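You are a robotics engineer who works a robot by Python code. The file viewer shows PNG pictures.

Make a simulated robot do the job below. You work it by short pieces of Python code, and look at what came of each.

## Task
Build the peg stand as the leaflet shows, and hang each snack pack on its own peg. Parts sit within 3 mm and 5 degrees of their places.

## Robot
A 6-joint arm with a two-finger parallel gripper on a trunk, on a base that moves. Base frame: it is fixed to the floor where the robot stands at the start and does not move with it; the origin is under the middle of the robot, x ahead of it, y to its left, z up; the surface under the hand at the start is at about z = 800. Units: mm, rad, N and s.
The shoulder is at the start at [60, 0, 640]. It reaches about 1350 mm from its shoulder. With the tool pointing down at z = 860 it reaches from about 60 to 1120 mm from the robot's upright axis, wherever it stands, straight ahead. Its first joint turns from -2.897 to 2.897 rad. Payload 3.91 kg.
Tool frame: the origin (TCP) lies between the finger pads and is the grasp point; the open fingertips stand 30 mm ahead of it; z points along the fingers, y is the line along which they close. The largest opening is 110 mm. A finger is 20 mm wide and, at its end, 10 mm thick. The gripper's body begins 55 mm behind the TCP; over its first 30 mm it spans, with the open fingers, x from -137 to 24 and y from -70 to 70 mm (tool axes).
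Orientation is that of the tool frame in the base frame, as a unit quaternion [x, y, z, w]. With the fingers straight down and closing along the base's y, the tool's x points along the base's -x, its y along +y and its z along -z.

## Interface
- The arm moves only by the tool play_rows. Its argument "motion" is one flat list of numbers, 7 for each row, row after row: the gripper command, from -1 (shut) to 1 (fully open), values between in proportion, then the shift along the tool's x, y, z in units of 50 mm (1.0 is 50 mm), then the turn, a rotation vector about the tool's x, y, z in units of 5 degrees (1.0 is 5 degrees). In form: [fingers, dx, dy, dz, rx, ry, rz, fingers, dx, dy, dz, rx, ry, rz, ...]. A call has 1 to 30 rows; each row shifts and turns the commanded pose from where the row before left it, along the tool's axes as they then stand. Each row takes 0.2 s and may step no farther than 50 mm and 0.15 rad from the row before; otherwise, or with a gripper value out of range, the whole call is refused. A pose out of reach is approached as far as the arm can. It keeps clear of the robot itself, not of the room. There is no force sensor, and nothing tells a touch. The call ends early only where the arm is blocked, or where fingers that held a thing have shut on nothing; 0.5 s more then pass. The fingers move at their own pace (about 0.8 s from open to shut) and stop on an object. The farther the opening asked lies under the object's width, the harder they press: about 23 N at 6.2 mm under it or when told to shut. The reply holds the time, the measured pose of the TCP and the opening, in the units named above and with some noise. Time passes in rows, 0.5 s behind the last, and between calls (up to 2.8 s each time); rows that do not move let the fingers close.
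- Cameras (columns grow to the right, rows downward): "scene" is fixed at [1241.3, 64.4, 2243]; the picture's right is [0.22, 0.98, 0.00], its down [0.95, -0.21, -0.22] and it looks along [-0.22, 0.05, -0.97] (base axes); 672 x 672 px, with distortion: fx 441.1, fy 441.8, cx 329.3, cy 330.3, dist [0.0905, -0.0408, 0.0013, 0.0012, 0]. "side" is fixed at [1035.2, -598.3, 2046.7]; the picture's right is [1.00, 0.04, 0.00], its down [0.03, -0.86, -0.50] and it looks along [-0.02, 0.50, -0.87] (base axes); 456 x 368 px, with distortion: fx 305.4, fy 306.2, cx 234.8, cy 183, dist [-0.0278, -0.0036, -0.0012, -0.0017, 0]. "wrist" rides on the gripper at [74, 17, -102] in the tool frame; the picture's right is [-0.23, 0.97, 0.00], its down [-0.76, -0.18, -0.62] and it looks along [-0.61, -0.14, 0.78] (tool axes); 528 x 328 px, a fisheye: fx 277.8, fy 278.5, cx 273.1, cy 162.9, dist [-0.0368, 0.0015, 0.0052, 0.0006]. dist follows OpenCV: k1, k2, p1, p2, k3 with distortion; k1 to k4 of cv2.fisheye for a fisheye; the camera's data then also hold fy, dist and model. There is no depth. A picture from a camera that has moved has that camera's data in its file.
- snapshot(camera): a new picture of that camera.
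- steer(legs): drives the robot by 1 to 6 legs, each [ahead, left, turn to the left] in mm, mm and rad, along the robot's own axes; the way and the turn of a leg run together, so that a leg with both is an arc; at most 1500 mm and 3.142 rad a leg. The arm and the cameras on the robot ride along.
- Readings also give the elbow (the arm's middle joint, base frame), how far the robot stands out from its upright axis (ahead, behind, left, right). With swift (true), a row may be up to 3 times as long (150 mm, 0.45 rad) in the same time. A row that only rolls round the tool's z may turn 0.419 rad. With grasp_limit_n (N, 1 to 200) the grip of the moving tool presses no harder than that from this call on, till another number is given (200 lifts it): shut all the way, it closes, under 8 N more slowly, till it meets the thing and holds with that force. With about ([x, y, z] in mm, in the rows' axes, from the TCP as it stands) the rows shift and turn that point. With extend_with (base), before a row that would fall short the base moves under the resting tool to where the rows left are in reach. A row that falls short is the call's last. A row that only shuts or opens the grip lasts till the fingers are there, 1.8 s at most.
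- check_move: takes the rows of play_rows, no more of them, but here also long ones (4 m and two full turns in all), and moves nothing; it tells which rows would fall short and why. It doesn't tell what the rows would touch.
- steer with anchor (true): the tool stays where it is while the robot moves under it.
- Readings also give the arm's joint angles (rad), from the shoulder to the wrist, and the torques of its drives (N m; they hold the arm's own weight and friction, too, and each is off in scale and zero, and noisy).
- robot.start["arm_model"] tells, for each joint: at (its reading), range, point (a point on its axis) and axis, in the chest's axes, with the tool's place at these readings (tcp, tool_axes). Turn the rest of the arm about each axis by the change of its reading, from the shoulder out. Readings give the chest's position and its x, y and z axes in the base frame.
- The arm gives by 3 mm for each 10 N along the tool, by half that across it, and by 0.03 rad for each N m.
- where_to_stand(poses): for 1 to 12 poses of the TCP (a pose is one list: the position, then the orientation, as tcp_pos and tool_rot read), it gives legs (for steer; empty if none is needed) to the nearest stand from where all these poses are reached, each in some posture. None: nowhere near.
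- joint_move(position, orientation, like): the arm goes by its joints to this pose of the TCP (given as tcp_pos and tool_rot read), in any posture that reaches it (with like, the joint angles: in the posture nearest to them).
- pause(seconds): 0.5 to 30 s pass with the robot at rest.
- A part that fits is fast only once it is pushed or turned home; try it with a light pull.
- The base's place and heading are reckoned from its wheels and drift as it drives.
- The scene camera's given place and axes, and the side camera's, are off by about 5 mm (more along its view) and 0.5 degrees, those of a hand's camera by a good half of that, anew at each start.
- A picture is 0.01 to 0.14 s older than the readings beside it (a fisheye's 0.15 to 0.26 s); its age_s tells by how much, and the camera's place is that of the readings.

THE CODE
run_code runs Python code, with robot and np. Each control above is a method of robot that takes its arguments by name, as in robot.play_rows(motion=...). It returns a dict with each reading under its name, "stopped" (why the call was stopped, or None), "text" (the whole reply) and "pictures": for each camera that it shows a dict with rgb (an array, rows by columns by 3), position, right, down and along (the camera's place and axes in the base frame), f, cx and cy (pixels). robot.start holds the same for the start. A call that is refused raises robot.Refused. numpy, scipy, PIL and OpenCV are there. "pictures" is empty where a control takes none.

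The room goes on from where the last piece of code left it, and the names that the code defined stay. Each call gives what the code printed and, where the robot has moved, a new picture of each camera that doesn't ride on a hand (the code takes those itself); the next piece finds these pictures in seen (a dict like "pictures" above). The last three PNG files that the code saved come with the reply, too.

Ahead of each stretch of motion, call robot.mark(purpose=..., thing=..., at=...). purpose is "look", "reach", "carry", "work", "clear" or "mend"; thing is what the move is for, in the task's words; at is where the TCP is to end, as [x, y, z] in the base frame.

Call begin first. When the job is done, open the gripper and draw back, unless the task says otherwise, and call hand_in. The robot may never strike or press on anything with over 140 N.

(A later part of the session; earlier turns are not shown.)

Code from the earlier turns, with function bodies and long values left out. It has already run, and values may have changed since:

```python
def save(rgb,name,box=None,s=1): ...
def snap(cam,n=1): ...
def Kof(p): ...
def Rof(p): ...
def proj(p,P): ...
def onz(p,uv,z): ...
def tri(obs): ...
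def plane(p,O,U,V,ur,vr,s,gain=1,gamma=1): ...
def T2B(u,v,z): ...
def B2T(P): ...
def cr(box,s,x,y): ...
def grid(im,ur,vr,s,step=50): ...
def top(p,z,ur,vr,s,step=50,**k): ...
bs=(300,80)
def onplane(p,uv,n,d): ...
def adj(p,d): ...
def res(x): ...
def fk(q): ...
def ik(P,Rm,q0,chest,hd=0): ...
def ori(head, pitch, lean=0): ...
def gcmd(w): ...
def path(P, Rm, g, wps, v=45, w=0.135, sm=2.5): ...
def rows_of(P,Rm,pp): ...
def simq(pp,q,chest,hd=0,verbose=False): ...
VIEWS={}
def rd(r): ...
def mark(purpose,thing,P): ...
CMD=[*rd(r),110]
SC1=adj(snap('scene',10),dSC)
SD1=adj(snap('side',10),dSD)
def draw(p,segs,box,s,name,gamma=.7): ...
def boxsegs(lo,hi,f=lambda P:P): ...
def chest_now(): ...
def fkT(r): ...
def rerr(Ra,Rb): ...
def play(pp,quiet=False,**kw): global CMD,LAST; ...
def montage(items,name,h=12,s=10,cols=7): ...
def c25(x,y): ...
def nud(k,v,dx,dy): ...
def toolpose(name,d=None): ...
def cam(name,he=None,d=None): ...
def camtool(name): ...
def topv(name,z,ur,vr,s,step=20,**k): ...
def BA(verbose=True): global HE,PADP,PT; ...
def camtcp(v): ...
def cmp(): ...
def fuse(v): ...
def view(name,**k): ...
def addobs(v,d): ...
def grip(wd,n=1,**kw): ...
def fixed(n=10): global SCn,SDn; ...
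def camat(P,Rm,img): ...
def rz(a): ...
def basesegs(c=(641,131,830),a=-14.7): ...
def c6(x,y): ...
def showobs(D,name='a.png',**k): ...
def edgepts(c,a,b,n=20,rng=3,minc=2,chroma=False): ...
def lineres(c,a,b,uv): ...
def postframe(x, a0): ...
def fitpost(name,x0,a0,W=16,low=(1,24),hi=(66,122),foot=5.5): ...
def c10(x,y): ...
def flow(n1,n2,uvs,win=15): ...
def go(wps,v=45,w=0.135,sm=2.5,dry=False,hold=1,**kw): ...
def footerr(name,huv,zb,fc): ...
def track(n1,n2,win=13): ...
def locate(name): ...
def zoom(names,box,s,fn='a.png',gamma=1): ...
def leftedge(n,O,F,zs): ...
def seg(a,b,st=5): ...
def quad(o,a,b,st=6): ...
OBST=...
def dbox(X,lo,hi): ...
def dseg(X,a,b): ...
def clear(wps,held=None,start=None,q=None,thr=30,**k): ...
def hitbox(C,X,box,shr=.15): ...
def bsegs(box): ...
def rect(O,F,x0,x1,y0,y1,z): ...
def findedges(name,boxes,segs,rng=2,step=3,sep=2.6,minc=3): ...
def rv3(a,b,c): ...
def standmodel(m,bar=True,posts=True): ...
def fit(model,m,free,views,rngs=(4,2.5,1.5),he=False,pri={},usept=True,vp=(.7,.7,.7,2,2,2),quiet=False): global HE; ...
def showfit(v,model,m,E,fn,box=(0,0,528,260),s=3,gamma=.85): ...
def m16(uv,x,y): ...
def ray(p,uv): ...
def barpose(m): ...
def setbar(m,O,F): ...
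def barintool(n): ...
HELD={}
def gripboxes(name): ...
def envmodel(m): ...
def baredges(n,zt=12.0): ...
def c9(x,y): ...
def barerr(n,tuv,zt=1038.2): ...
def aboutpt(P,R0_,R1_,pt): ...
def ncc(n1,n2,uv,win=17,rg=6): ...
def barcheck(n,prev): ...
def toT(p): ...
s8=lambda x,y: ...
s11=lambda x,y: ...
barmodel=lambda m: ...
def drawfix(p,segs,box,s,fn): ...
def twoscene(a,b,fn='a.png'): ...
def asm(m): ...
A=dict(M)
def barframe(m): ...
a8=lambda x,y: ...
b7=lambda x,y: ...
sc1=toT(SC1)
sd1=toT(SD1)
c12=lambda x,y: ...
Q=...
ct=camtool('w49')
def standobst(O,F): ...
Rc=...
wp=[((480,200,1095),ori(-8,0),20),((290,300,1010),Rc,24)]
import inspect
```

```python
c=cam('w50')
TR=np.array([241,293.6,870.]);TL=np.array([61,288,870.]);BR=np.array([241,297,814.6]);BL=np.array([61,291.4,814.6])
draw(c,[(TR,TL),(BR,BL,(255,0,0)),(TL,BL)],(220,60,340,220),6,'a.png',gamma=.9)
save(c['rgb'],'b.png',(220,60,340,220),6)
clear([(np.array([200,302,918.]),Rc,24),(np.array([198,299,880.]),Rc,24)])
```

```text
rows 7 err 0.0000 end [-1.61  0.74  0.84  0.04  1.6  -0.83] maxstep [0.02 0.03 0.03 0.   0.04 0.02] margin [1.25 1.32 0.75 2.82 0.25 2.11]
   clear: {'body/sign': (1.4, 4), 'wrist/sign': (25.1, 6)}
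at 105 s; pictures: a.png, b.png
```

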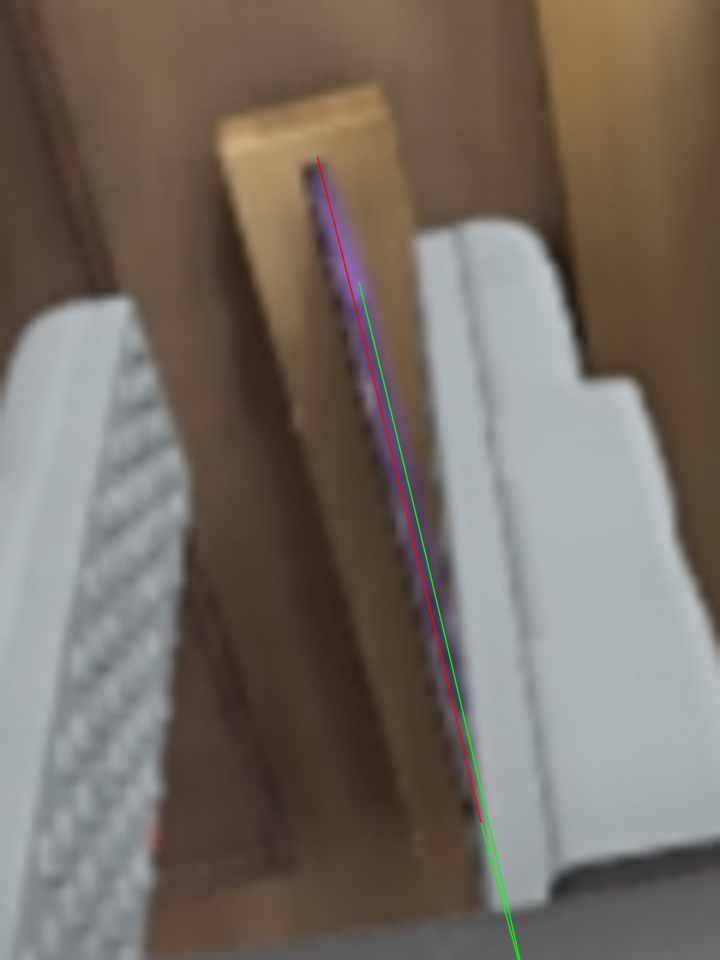

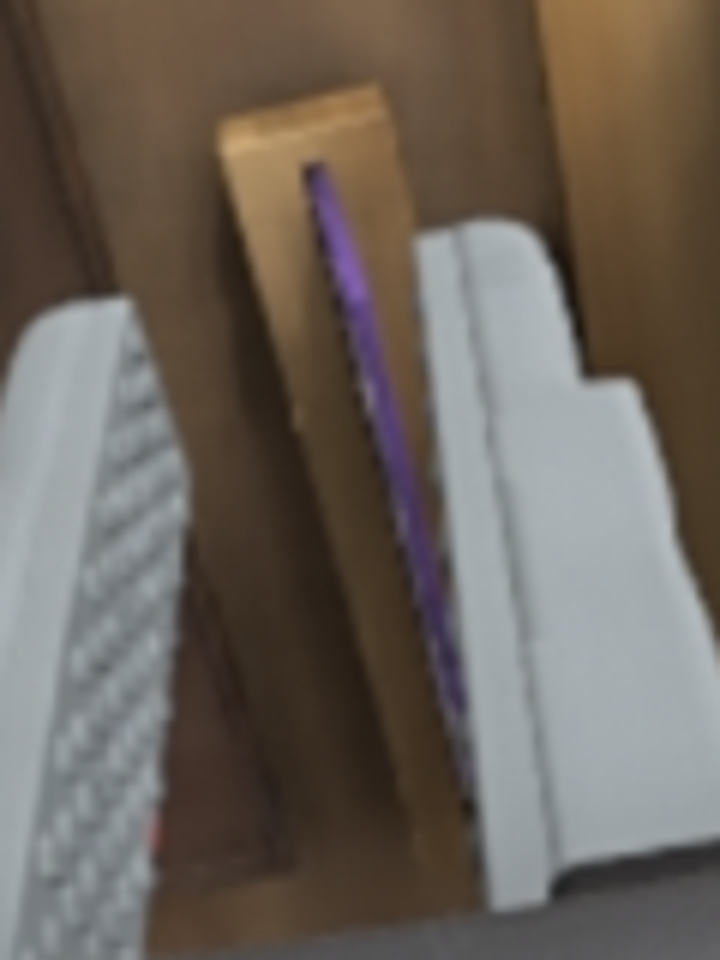

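```python
draw(c,[((35,235.6,968),(329,240.3,964))],(300,0,440,220),4,'a.png',gamma=.9)
print(toolpose('w50'))
```

```text
(array([ 288.48,  300.88, 1008.62]), array([[ 1.  ,  0.03,  0.  ],
       [ 0.03, -1.  , -0.06],
       [ 0.  ,  0.06, -1.  ]]))
at 105 s; pictures: a.png
```

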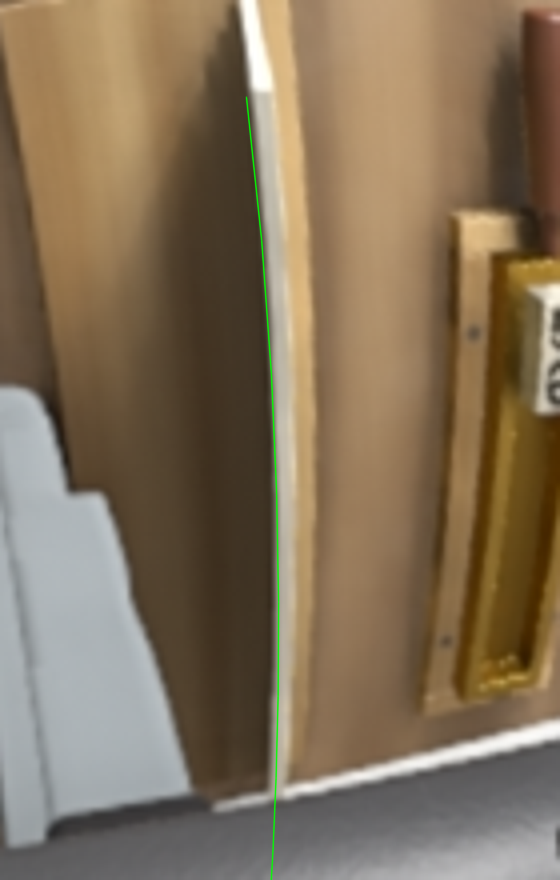

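```python
mark('reach','header card',[198,299,880])
r=go([(np.array([200,302,918.]),Rc,24)],v=35,hold=2)
view('w51'); c=cam('w51')
draw(c,[(TR,TL),(BR,BL,(255,0,0)),(TL,BL),(TR,BR),((35,235.6,968),(329,240.3,964))],(0,0,528,328),2.5,'a.png',gamma=.9)
```

```text
t 106.9 cmd [200. 302. 918.] dP [-2.34 -1.39 -0.4 ] dR [ 1.63 -0.38 -6.77] | fk [-2.58 -1.82  1.13] [ 5.45 -1.92 -4.87] w 23.2 stop None
   q [-1.614, 0.75, 0.0, 0.747, 0.038, 1.682, -0.822] tau [0.34, -72.53, -1.43, -21.2, 0.27, 0.27, 0.29] chest [496.2, -256.4, 639.3]
w51 cam-cmd [-2.84  0.   -1.17] [ 1.92 -1.92 -1.84]
at 107 s; pictures: scene, side, w51.png, a.png
```

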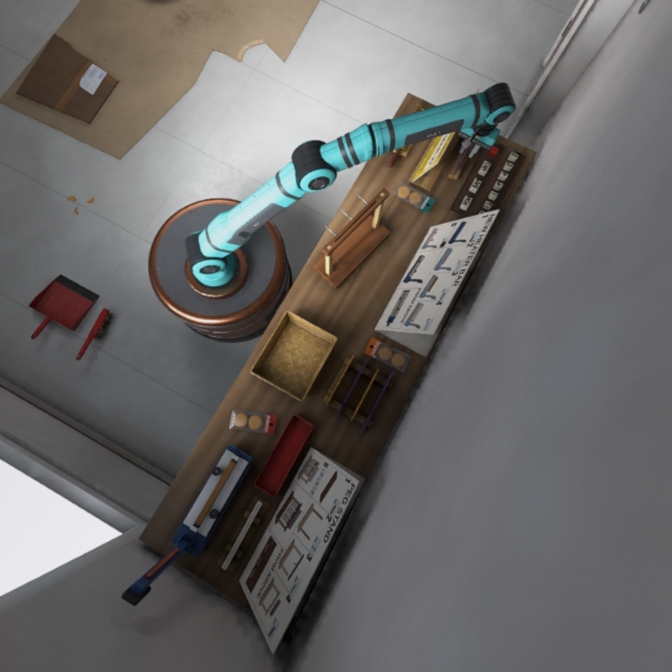

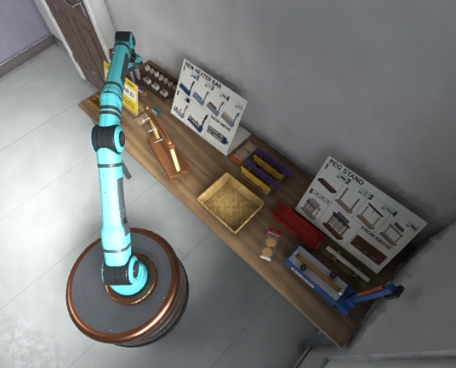

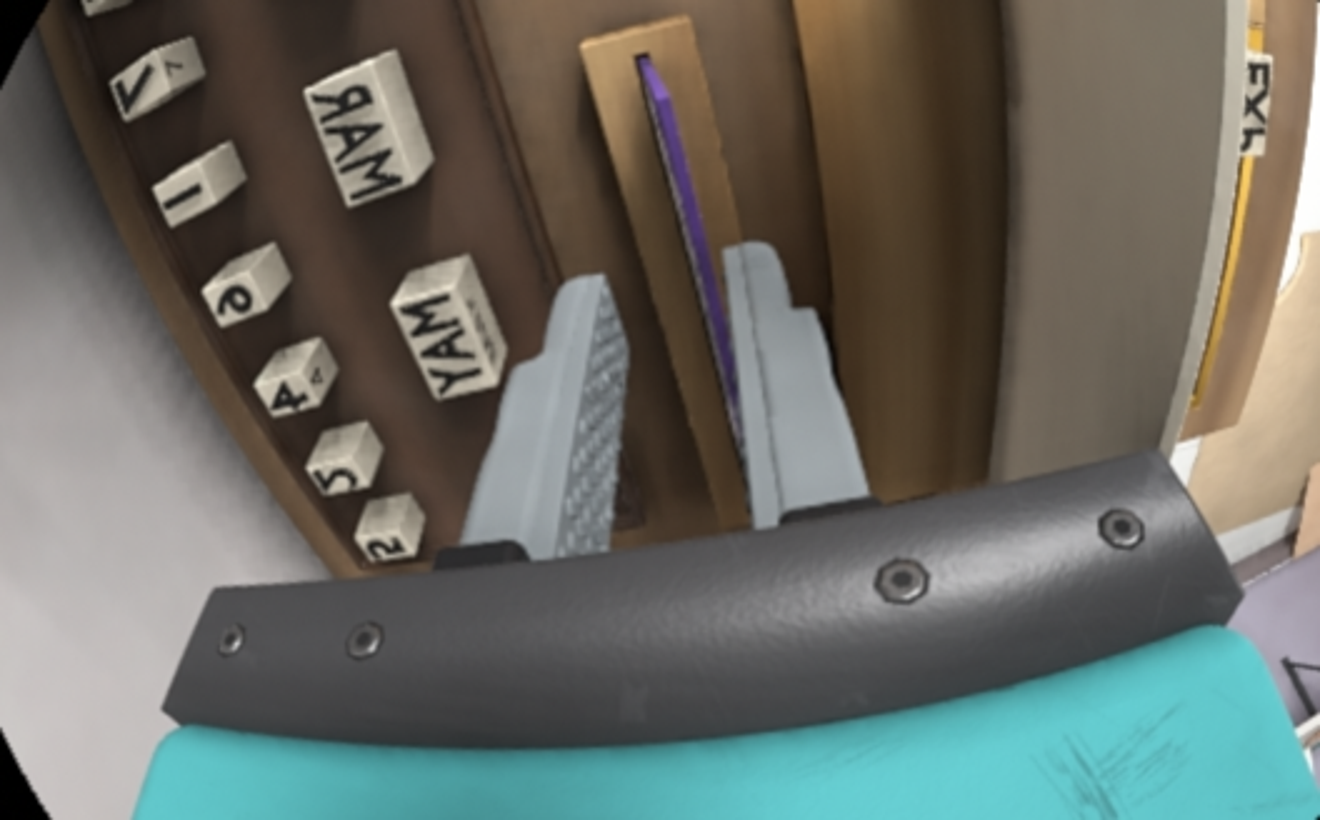

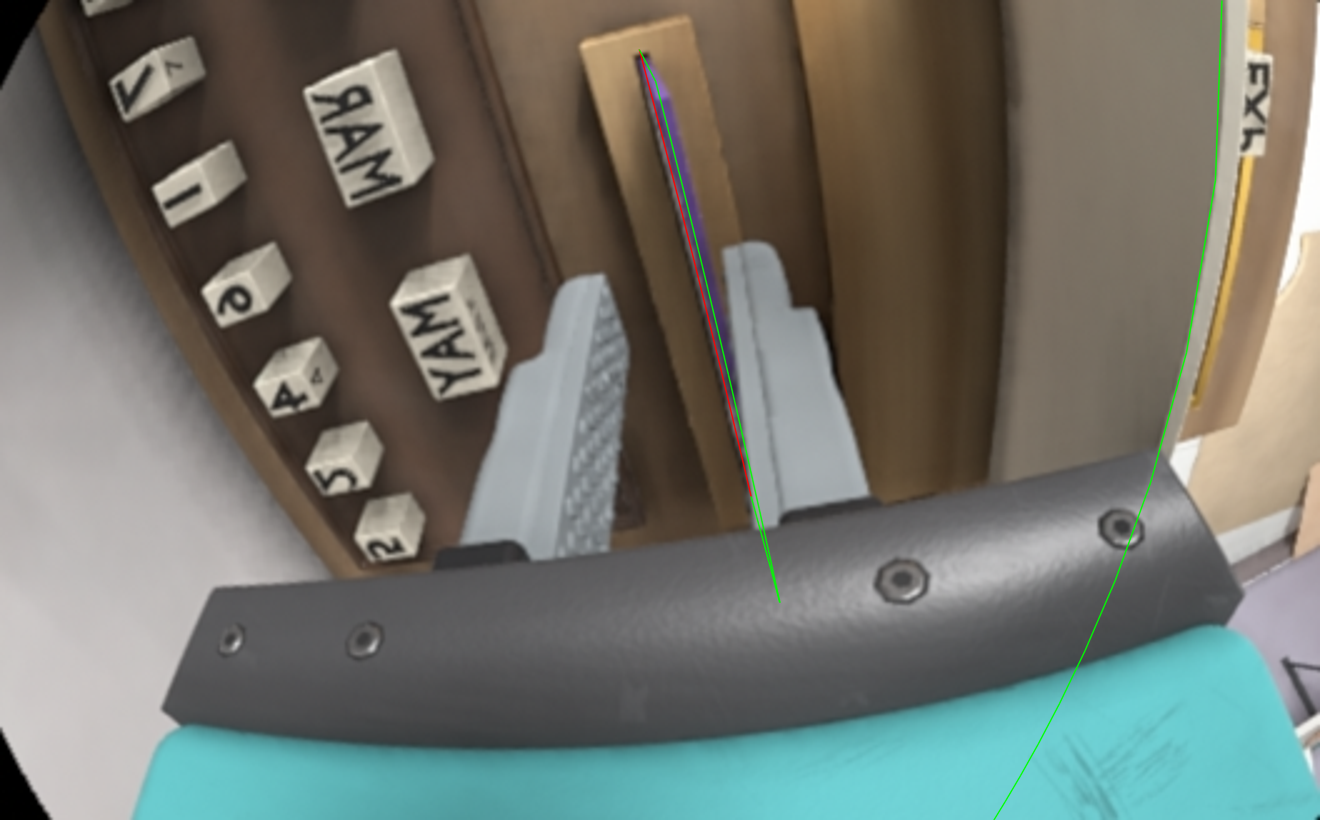

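```python
save(c['rgb'],'a.png',(235,5,295,65),16)
save(cam('w50')['rgb'],'b.png',(250,70,310,130),16)
```

```text
at 107 s; pictures: a.png, b.png
```

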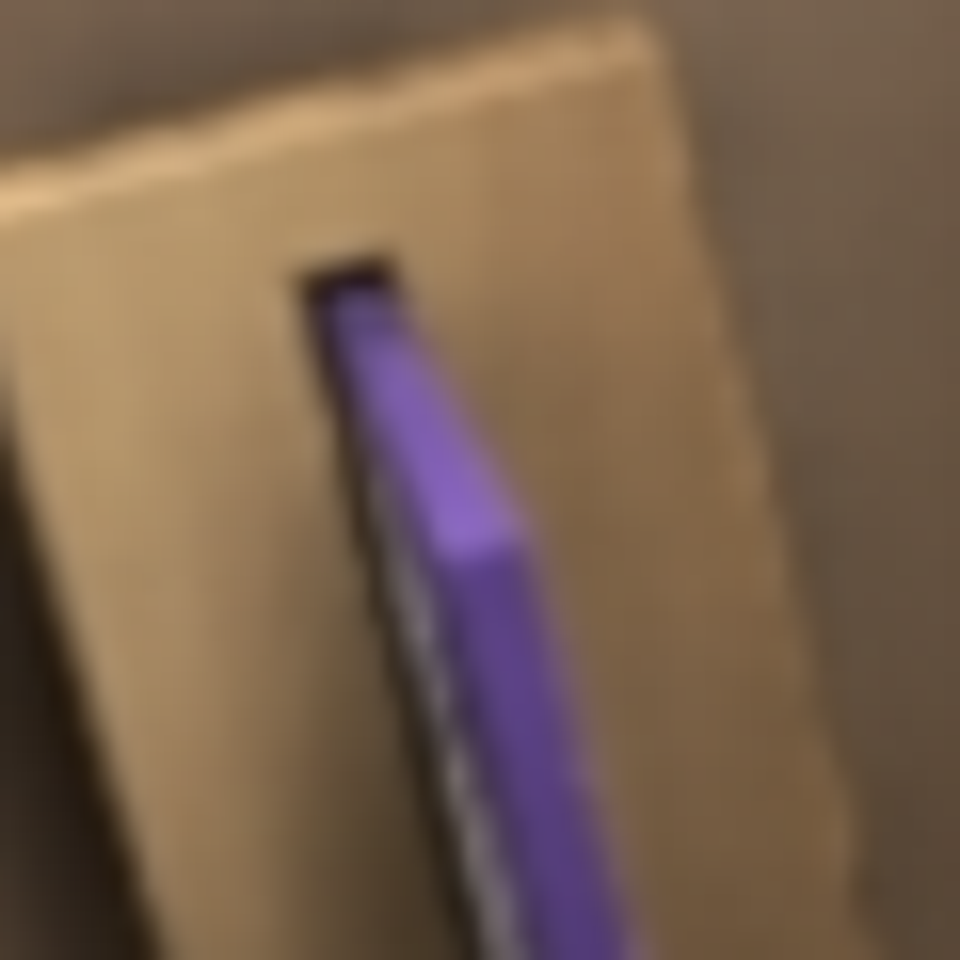

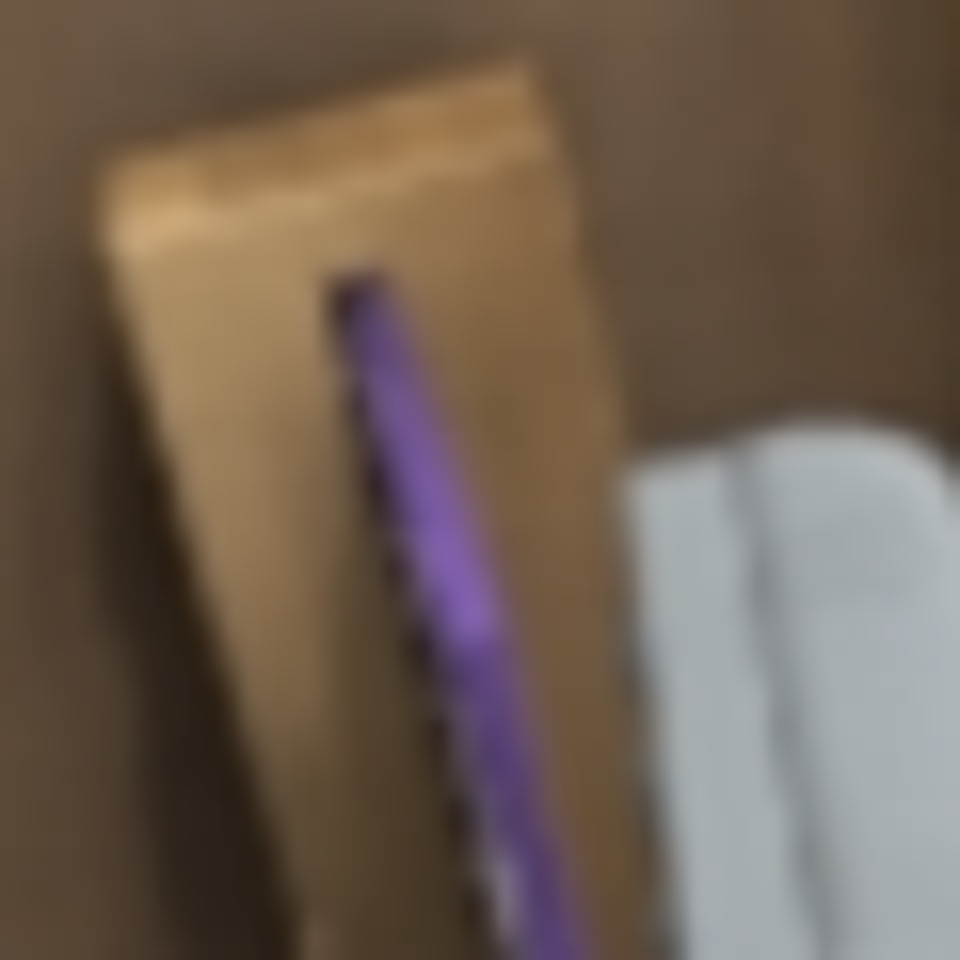

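```python
b1=(235,5,295,65); b0=(250,70,310,130); c1=cam('w51'); c0=cam('w50')
print(tri([(c1,cr(b1,16,482,548)),(c0,cr(b0,16,470,640))]))
print(tri([(c1,cr(b1,16,345,262)),(c0,cr(b0,16,355,277))]))
print(tri([(c1,cr(b1,16,662,60)),(c0,cr(b0,16,552,142))]))
for z,pts in [(870,[(440,560),(528,535)]),(814,[(300,272),(392,252),(328,297),(392,285),(662,60)]),(801,[(650,18)])]:
    print(z,[np.round(onz(c1,cr(b1,16,*p),z),2) for p in pts])
```

```text
(array([236.48, 293.79, 867.33]), [array([-1.6,  0.3]), array([ 0.9, -0.2])])
(array([239.74, 297.35, 814.72]), [array([-1. ,  0.2]), array([ 0.6, -0.1])])
(array([245.96, 281.8 , 812.52]), [array([-1. ,  0.1]), array([ 0.7, -0.1])])
870 [array([236.93, 294.32, 870.  ]), array([237.16, 291.34, 870.  ])]
814 [array([239.63, 298.72, 814.  ]), array([239.64, 294.55, 814.  ]), array([238.19, 297.76, 814.  ]), array([238.11, 294.88, 814.  ]), array([246.06, 281.13, 814.  ])]
801 [array([246.79, 280.62, 801.  ])]
at 107 s; pictures: none, as the robot has not moved
```

```python
r=go([(np.array([195,300,879.]),Rc,24)],v=25,hold=2)
view('w52')
```

```text
t 108.4 cmd [195. 300. 879.] dP [-1.89  0.31 -1.7 ] dR [ 1.63 -0.38 -6.77] | fk [-1.57 -1.31 -0.85] [ 2.52 -4.72 -3.81] w 23.2 stop None
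   q [-1.618, 0.744, 0.0, 0.833, 0.038, 1.606, -0.822] tau [-0.25, -72.85, -1.87, -21.76, 0.35, 0.24, 0.33] chest [496.2, -256.4, 639.3]
w52 cam-cmd [-0.91  0.05 -0.64] [ 1.6  -4.14 -2.93]
at 108 s; pictures: scene, side, w52.png
```

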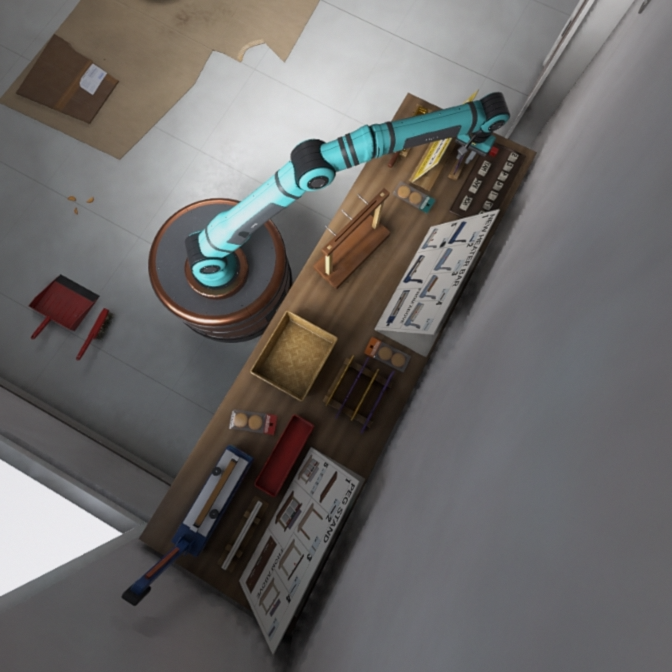

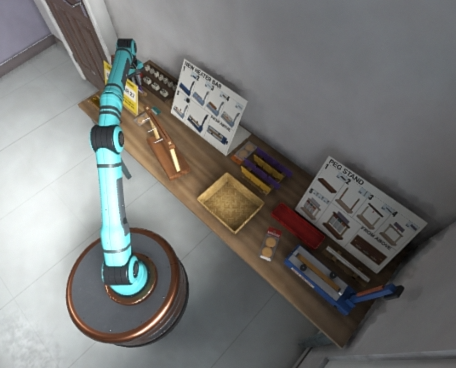

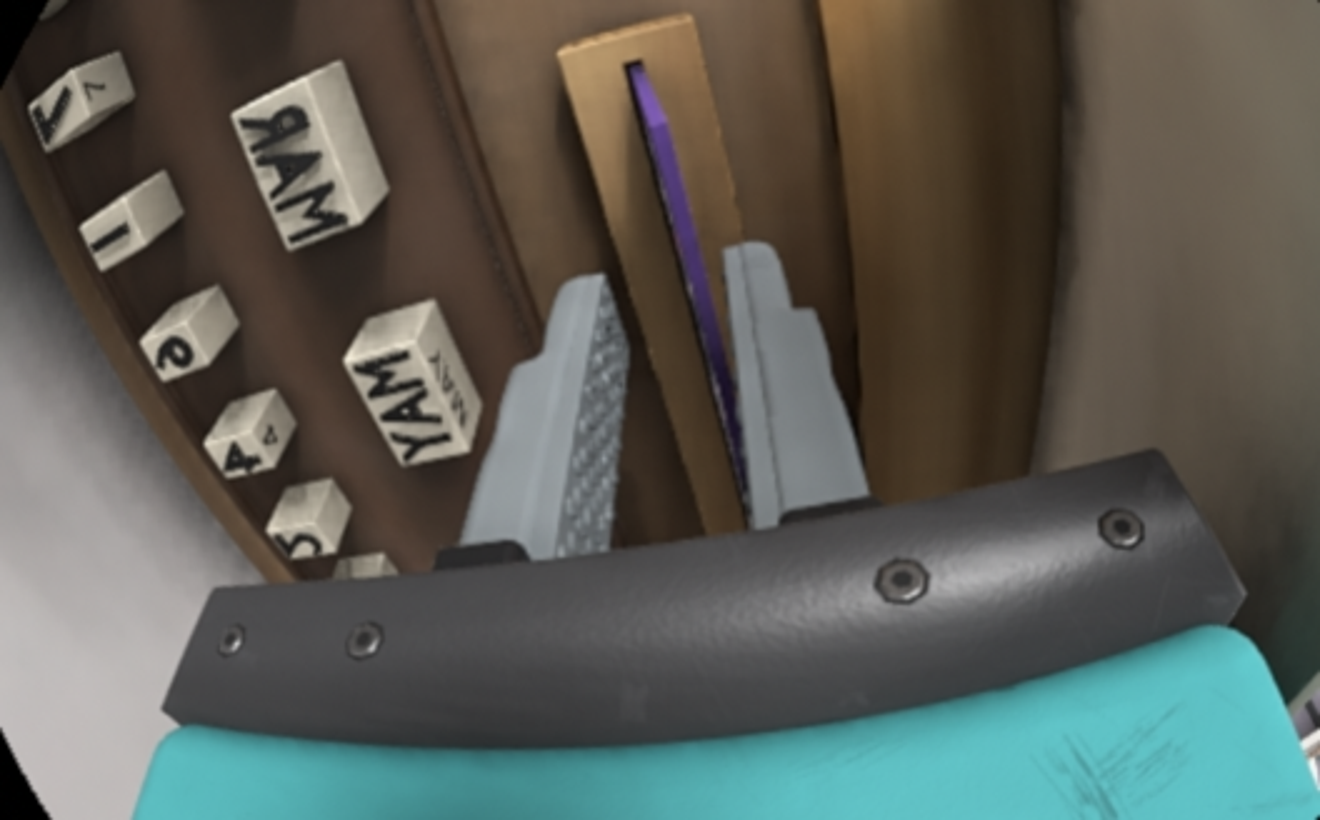

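```python
c2=cam('w52'); P,Rm=toolpose('w52')
save(c2['rgb'],'a.png',(232,10,292,70),16)
for z,p in [(814,(633,63)),(868,(659,124))]:
    X=onz(c2,c25(*p),z); print(X,(X-P)@Rm)
print(tri([(c1,cr(b1,16,482,548)),(c2,c25(659,124))]))
# holder long edges
for a,b in [((246,281.3,813),(150,278.3,813)),((245,312.3,813),(100,307.7,813))]:
    uv=edgepts(c2,a,b,12,4); X=np.array([onz(c2,u,813) for u in uv]); print(np.round((X-P)@Rm,1)[:,:2].tolist())
```

```text
[239.57 296.74 814.  ] [45.72  0.85 64.1 ]
[237.15 292.73 868.  ] [43.31  8.   10.42]
(array([233.5 , 293.09, 853.64]), [array([-0., -0.]), array([0., 0.])])
[[47.7, 16.5], [39.7, 16.5], [31.7, 16.7], [23.7, 16.7], [15.7, 16.8], [7.7, 17.1], [-0.3, 17.0], [-8.3, 14.8], [-16.3, 14.6], [-24.3, 14.5], [-32.3, 14.3]]
[[45.5, -15.5], [33.4, -15.5], [21.3, -15.5], [9.2, -15.6], [-2.9, -15.3], [-15.0, -15.5], [-27.1, -15.1], [-39.2, -15.4], [-51.3, -14.9], [-63.4, -14.8], [-75.5, -15.0], [-87.6, -14.7]]
at 108 s; pictures: a.png
```

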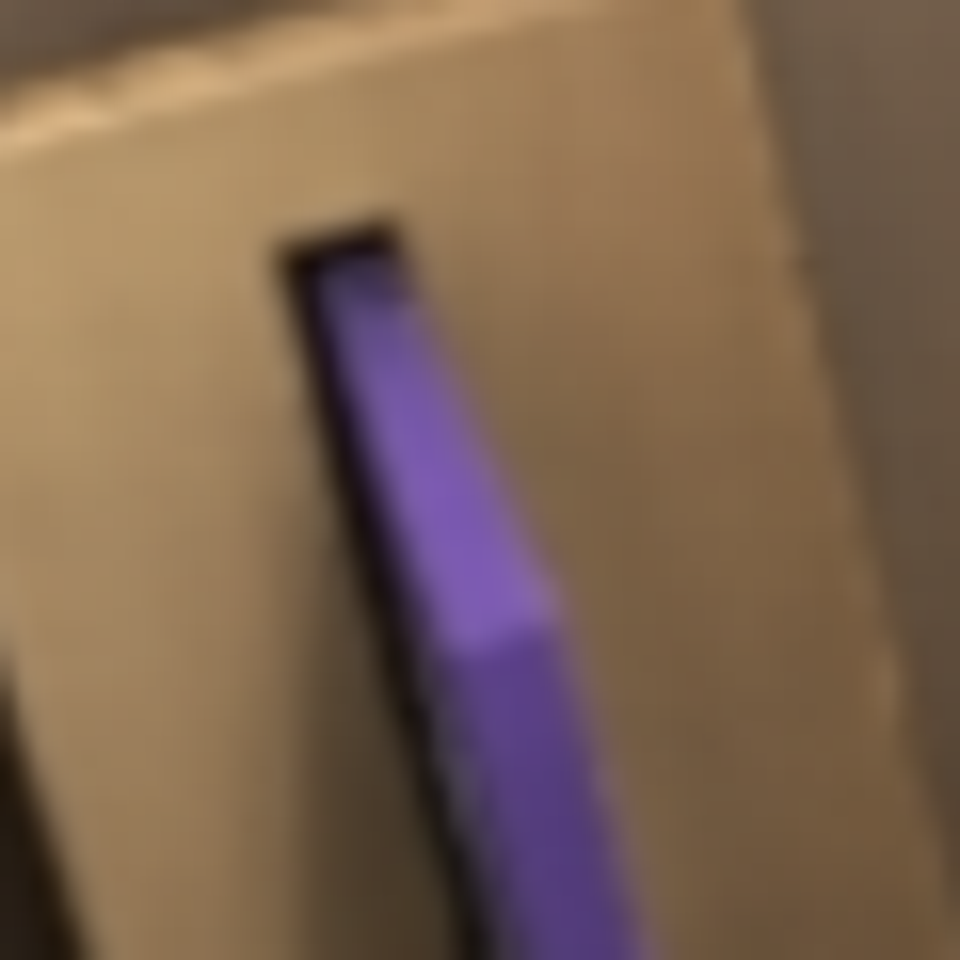

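```python
b2=(232,10,292,70)
print(tri([(c1,cr(b1,16,482,548)),(c0,cr(b0,16,470,640)),(c2,cr(b2,16,497,640))]))
print(tri([(c1,cr(b1,16,345,262)),(c0,cr(b0,16,355,277)),(c2,cr(b2,16,337,235))]))
r=go([(np.array([195,299.4,878.]),Rc,10)],v=25,hold=0)
r=grip(0,2)
view('w53')
```

```text
(array([236.79, 293.53, 867.8 ]), [array([-1.2, -0.2]), array([ 1.1, -0.3]), array([-1.1,  0.9])])
(array([240.  , 297.15, 815.27]), [array([-0.8, -0.1]), array([ 0.8, -0.2]), array([-0.6,  0.5])])
t 109.4 cmd [195.  299.4 878. ] dP [-1.58  0.12 -0.2 ] dR [-0.25 -1.06 -4.87] | fk [-1.58 -1.29 -0.27] [-0.24 -4.64 -3.74] w 10.2 stop None
   q [-1.618, 0.744, 0.0, 0.834, 0.04, 1.607, -0.822] tau [0.14, -72.11, -1.57, -22.29, 0.36, 0.41, 0.33] chest [496.2, -256.4, 639.3]
t 110.2 cmd [195.  299.4 878. ] dP [-1.47  0.75 -0.2 ] dR [-2.87  0.11 -3.03] | fk [-2.11 -1.33  0.31] [-1.72 -3.28 -3.67] w 2.0 stop None
   q [-1.618, 0.745, 0.0, 0.831, 0.042, 1.609, -0.822] tau [0.9, -73.32, -1.72, -22.07, 0.25, 0.29, 0.31] chest [496.2, -256.4, 639.3]
w53 cam-cmd [-1.45  1.46  0.06] [-4.14 -0.82 -4.34]
at 110 s; pictures: scene, side, w53.png
```

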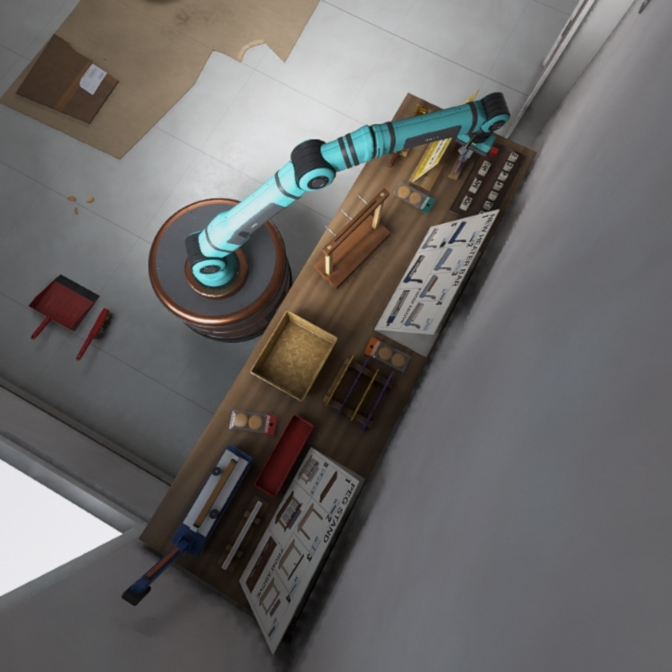

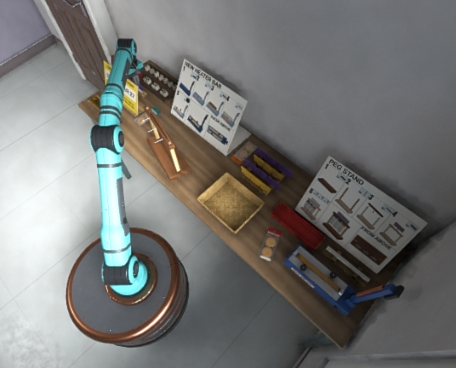

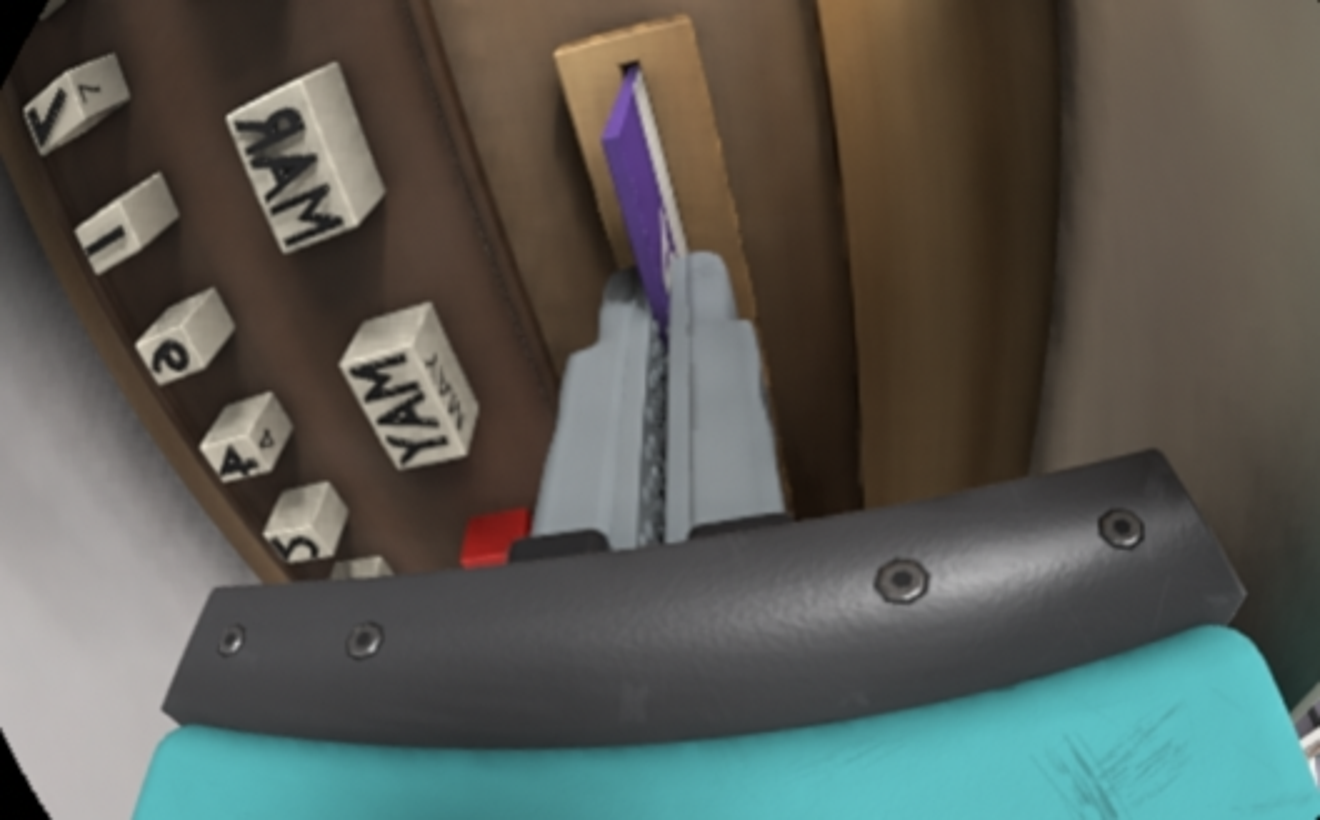

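```python
O,F=barframe(A); print(O,F)
mark('carry','header card',O+F@[46.5,0,0]+[0,0,75])
P0=CMD[0].copy()
r=go([(P0-Rc[:,2]*28,Rc,0)],v=12,hold=1)
view('w54')
```

```text
[ 666.87  119.72 1038.54] [[ 0.97  0.25  0.  ]
 [-0.25  0.97  0.  ]
 [-0.   -0.    1.  ]]
t 111.9 cmd [194.95 301.11 905.95] dP [-0.29 -1.03 -1.65] dR [-2.1  -1.8  -4.85] | fk [-1.89 -2.64  0.52] [-1.02 -5.59 -3.25] w 2.0 stop None
   q [-1.618, 0.754, 0.0, 0.763, 0.04, 1.669, -0.82] tau [-0.32, -73.65, -1.62, -21.77, 0.26, 0.44, 0.33] chest [496.2, -256.3, 639.3]
w54 cam-cmd [-2.74 -0.02 -0.29] [-2.07 -3.68 -2.26]
at 112 s; pictures: scene, side, w54.png
```

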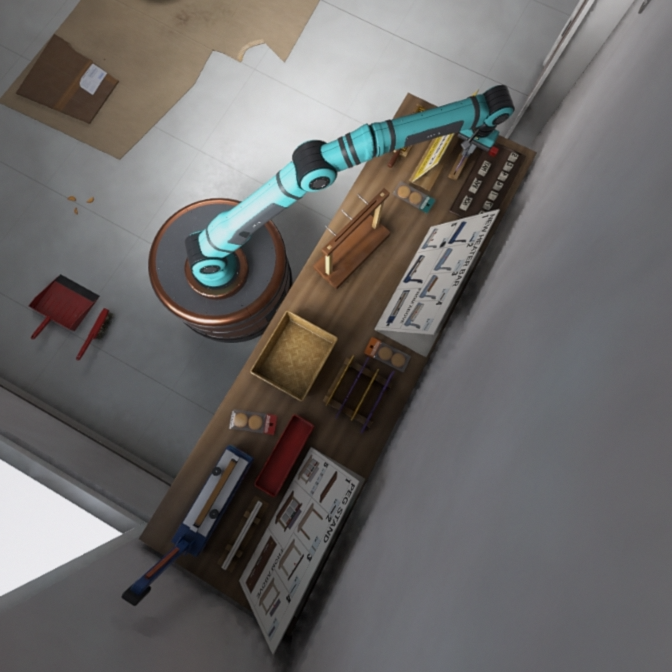

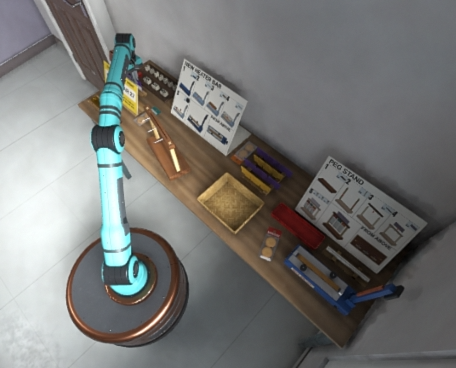

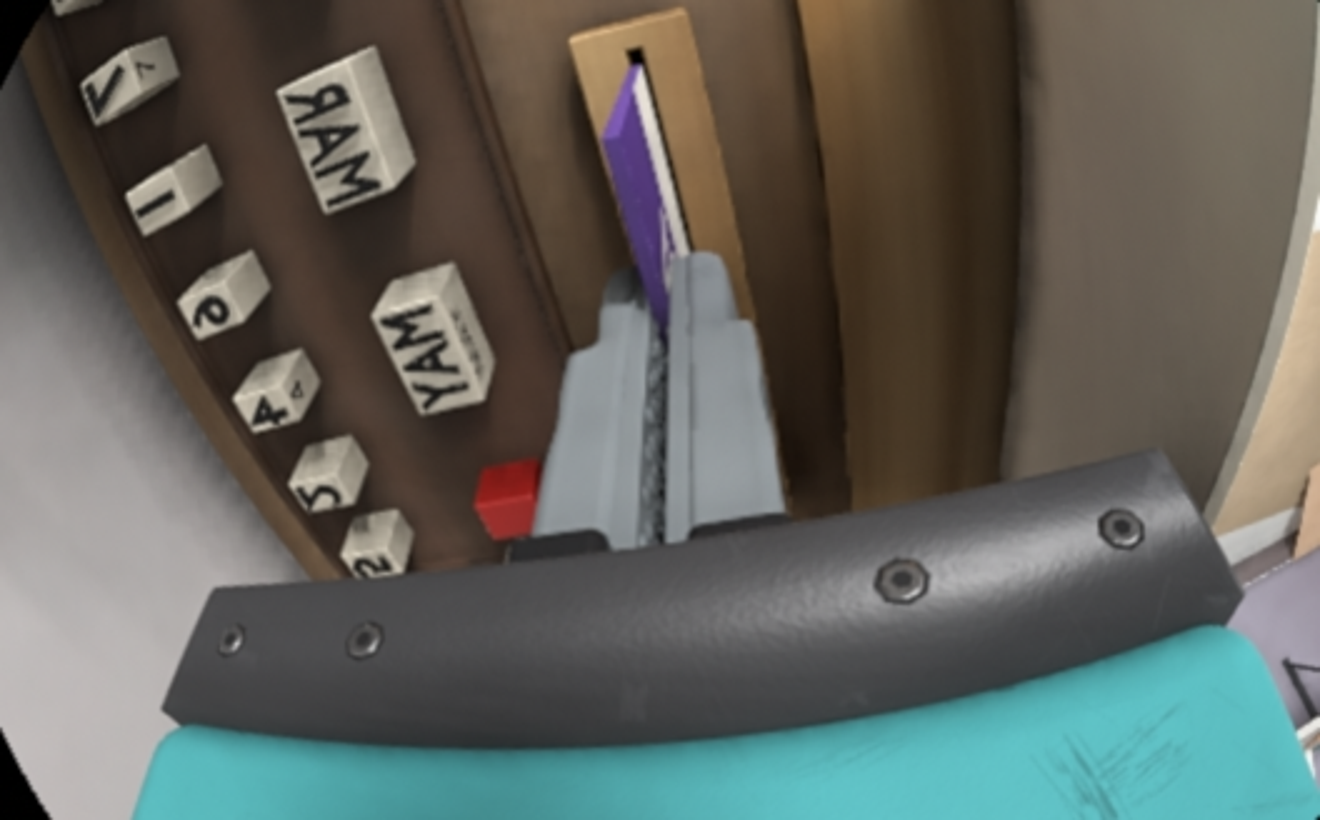

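```python
ct=camtool('w54'); b4=(228,12,288,72)
save(ct['rgb'],'a.png',b4,16)
segs=[]
for y in(-1.5,1.5):
    segs+=[((43.3,y,10.2),(43.3,y,74)),((43.3,y,10.2),(0,y,10.2))]
segs+=[((43.3,1.5,74),(-50,1.5,74),(255,0,0)),((43.3,1.5,74),(43.3,-1.5,74),(255,0,0))]
draw(ct,segs,(228,12,298,122),9,'b.png',gamma=.9)
```

```text
at 112 s; pictures: a.png, b.png
```

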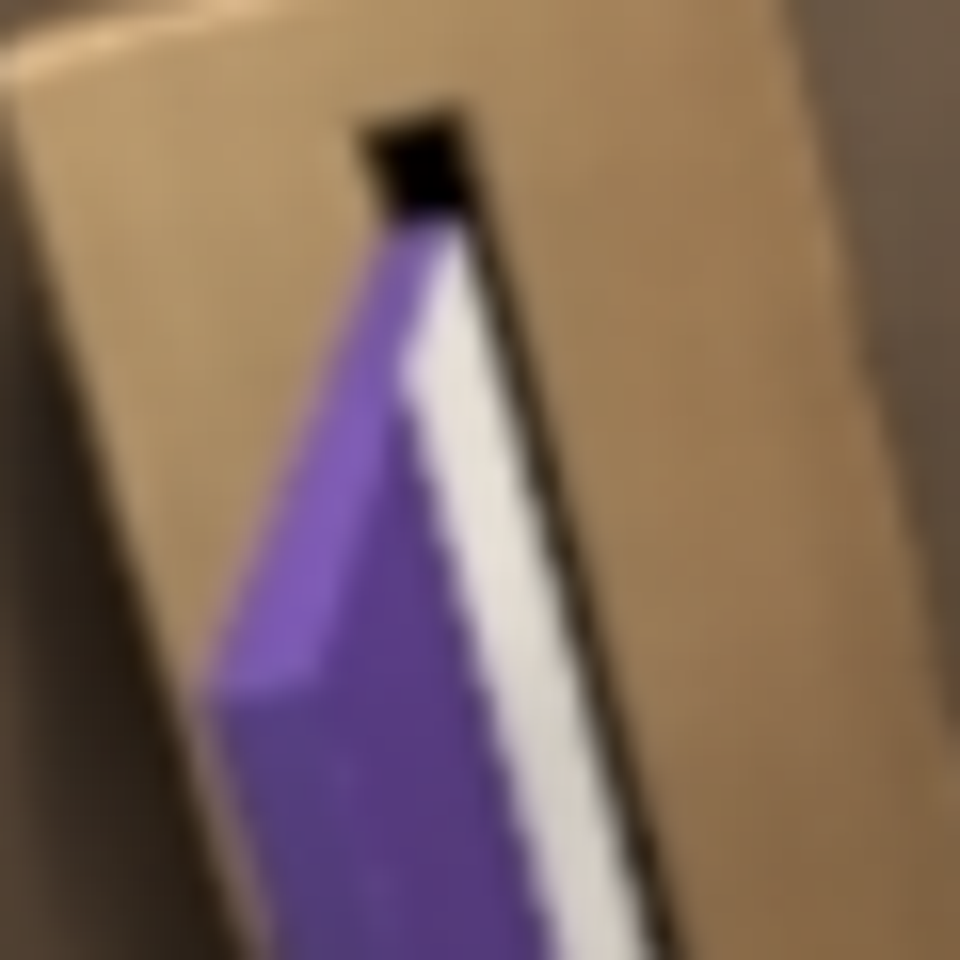

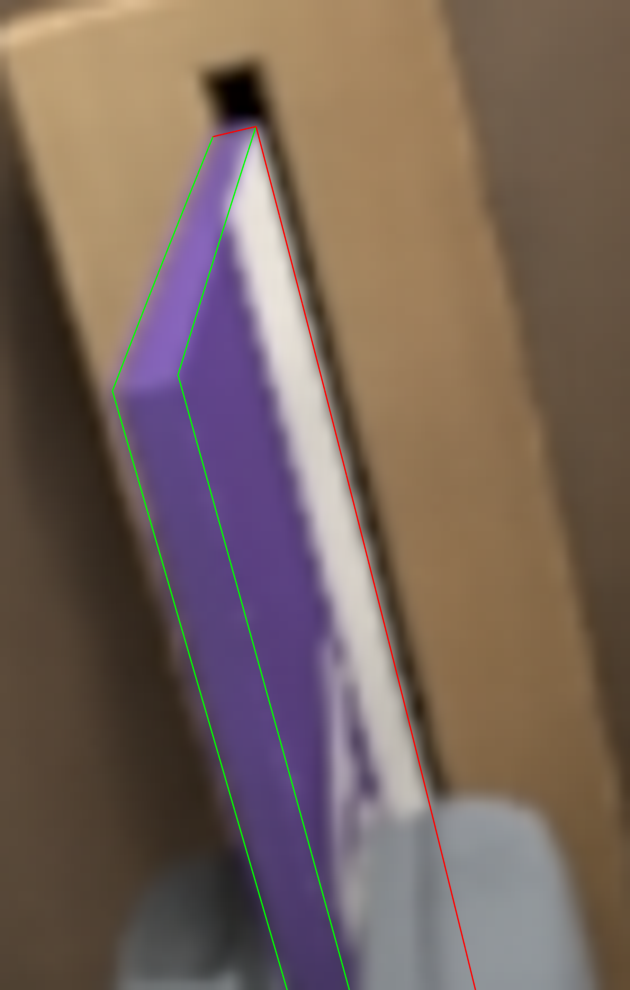

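```python
for p in[(458,212),(392,228),(318,682),(203,703),(402,378)]:
    print(p,onplane(ct,cr(b4,16,*p),np.array([1.,0,0]),43.0))
fixed(10)
print(list(HELD.items())[-1])
```

```text
(458, 212) [43.    1.29 78.78]
(392, 228) [43.   -1.35 78.67]
(318, 682) [43.    1.51  9.75]
(203, 703) [43.   -1.51 10.44]
(402, 378) [43.    1.19 46.66]
('w42', [(array([-56.52,   0.36,  11.21]), array([[ 1.  ,  0.  ,  0.  ],
       [ 0.  , -1.  ,  0.01],
       [ 0.  , -0.01, -1.  ]]), (-137, -14, -22), (137, 14, 2)), (array([-56.52,   0.36,  11.21]), array([[ 1.  ,  0.  ,  0.  ],
       [ 0.  , -1.  ,  0.01],
       [ 0.  , -0.01, -1.  ]]), (-74, -62, -20), (-66, -12, -5)), (array([-56.52,   0.36,  11.21]), array([[ 1.  ,  0.  ,  0.  ],
       [ 0.  , -1.  ,  0.01],
       [ 0.  , -0.01, -1.  ]]), (-4, -62, -20), (4, -12, -5)), (array([-56.52,   0.36,  11.21]), array([[ 1.  ,  0.  ,  0.  ],
       [ 0.  , -1.  ,  0.01],
       [ 0.  , -0.01, -1.  ]]), (66, -62, -20), (74, -12, -5))])
at 112 s; pictures: none, as the robot has not moved
```

```python
heldcard=[(np.zeros(3),np.eye(3),(-137,-1.5,10),(43.3,1.5,77))]
Rk=ori(-14.3,-2,0); KC=np.array([43.2,0,77.])
Pk=O+F@[90,0,11]-Rk@KC+[2.3,0,0.5]; print(Pk)
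wp=[(np.array([225,308,1010.]),Rc,0),(np.array([400,270,1140.]),ori(-4,-1,-1),0),(Pk+[-50,25,25],Rk,0),(Pk,Rk,0,20)]
clear(wp,heldcard)
```

```text
[ 717.14  107.44 1128.5 ]
rows 20 err 0.0000 end [-1.15 -0.11  1.58  0.03  1.65 -1.01] maxstep [0.04 0.08 0.11 0.   0.08 0.02] margin [1.24 1.29 0.55 2.82 0.15 1.99]
   clear: {'body/sign': (8.0, 0), 'held/bar': (15.3, 19), 'held/postA': (25.7, 17), 'held/postB': (20.2, 19), 'held/pegs': (27.4, 19)}
at 112 s; pictures: none, as the robot has not moved
```

```python
r=go(wp,hold=3)
view('w55')
```

```text
t 116.5 cmd [ 717.14  107.44 1128.5 ] dP [-0.79 -0.32 -0.6 ] dR [-2.   -1.37  4.43] | fk [-3.16 -3.18 -0.22] [-1.5  -3.47  3.12] w 2.0 stop None
   q [-1.159, -0.106, 0.0, 1.578, 0.028, 1.653, -1.005] tau [-0.06, -21.01, -1.39, -21.09, 0.26, -0.02, 0.33] chest [495.8, -259.2, 638.4]
w55 cam-cmd [-1.25 -1.36 -0.22] [-3.26 -2.07  2.95]
at 117 s; pictures: scene, side, w55.png
```

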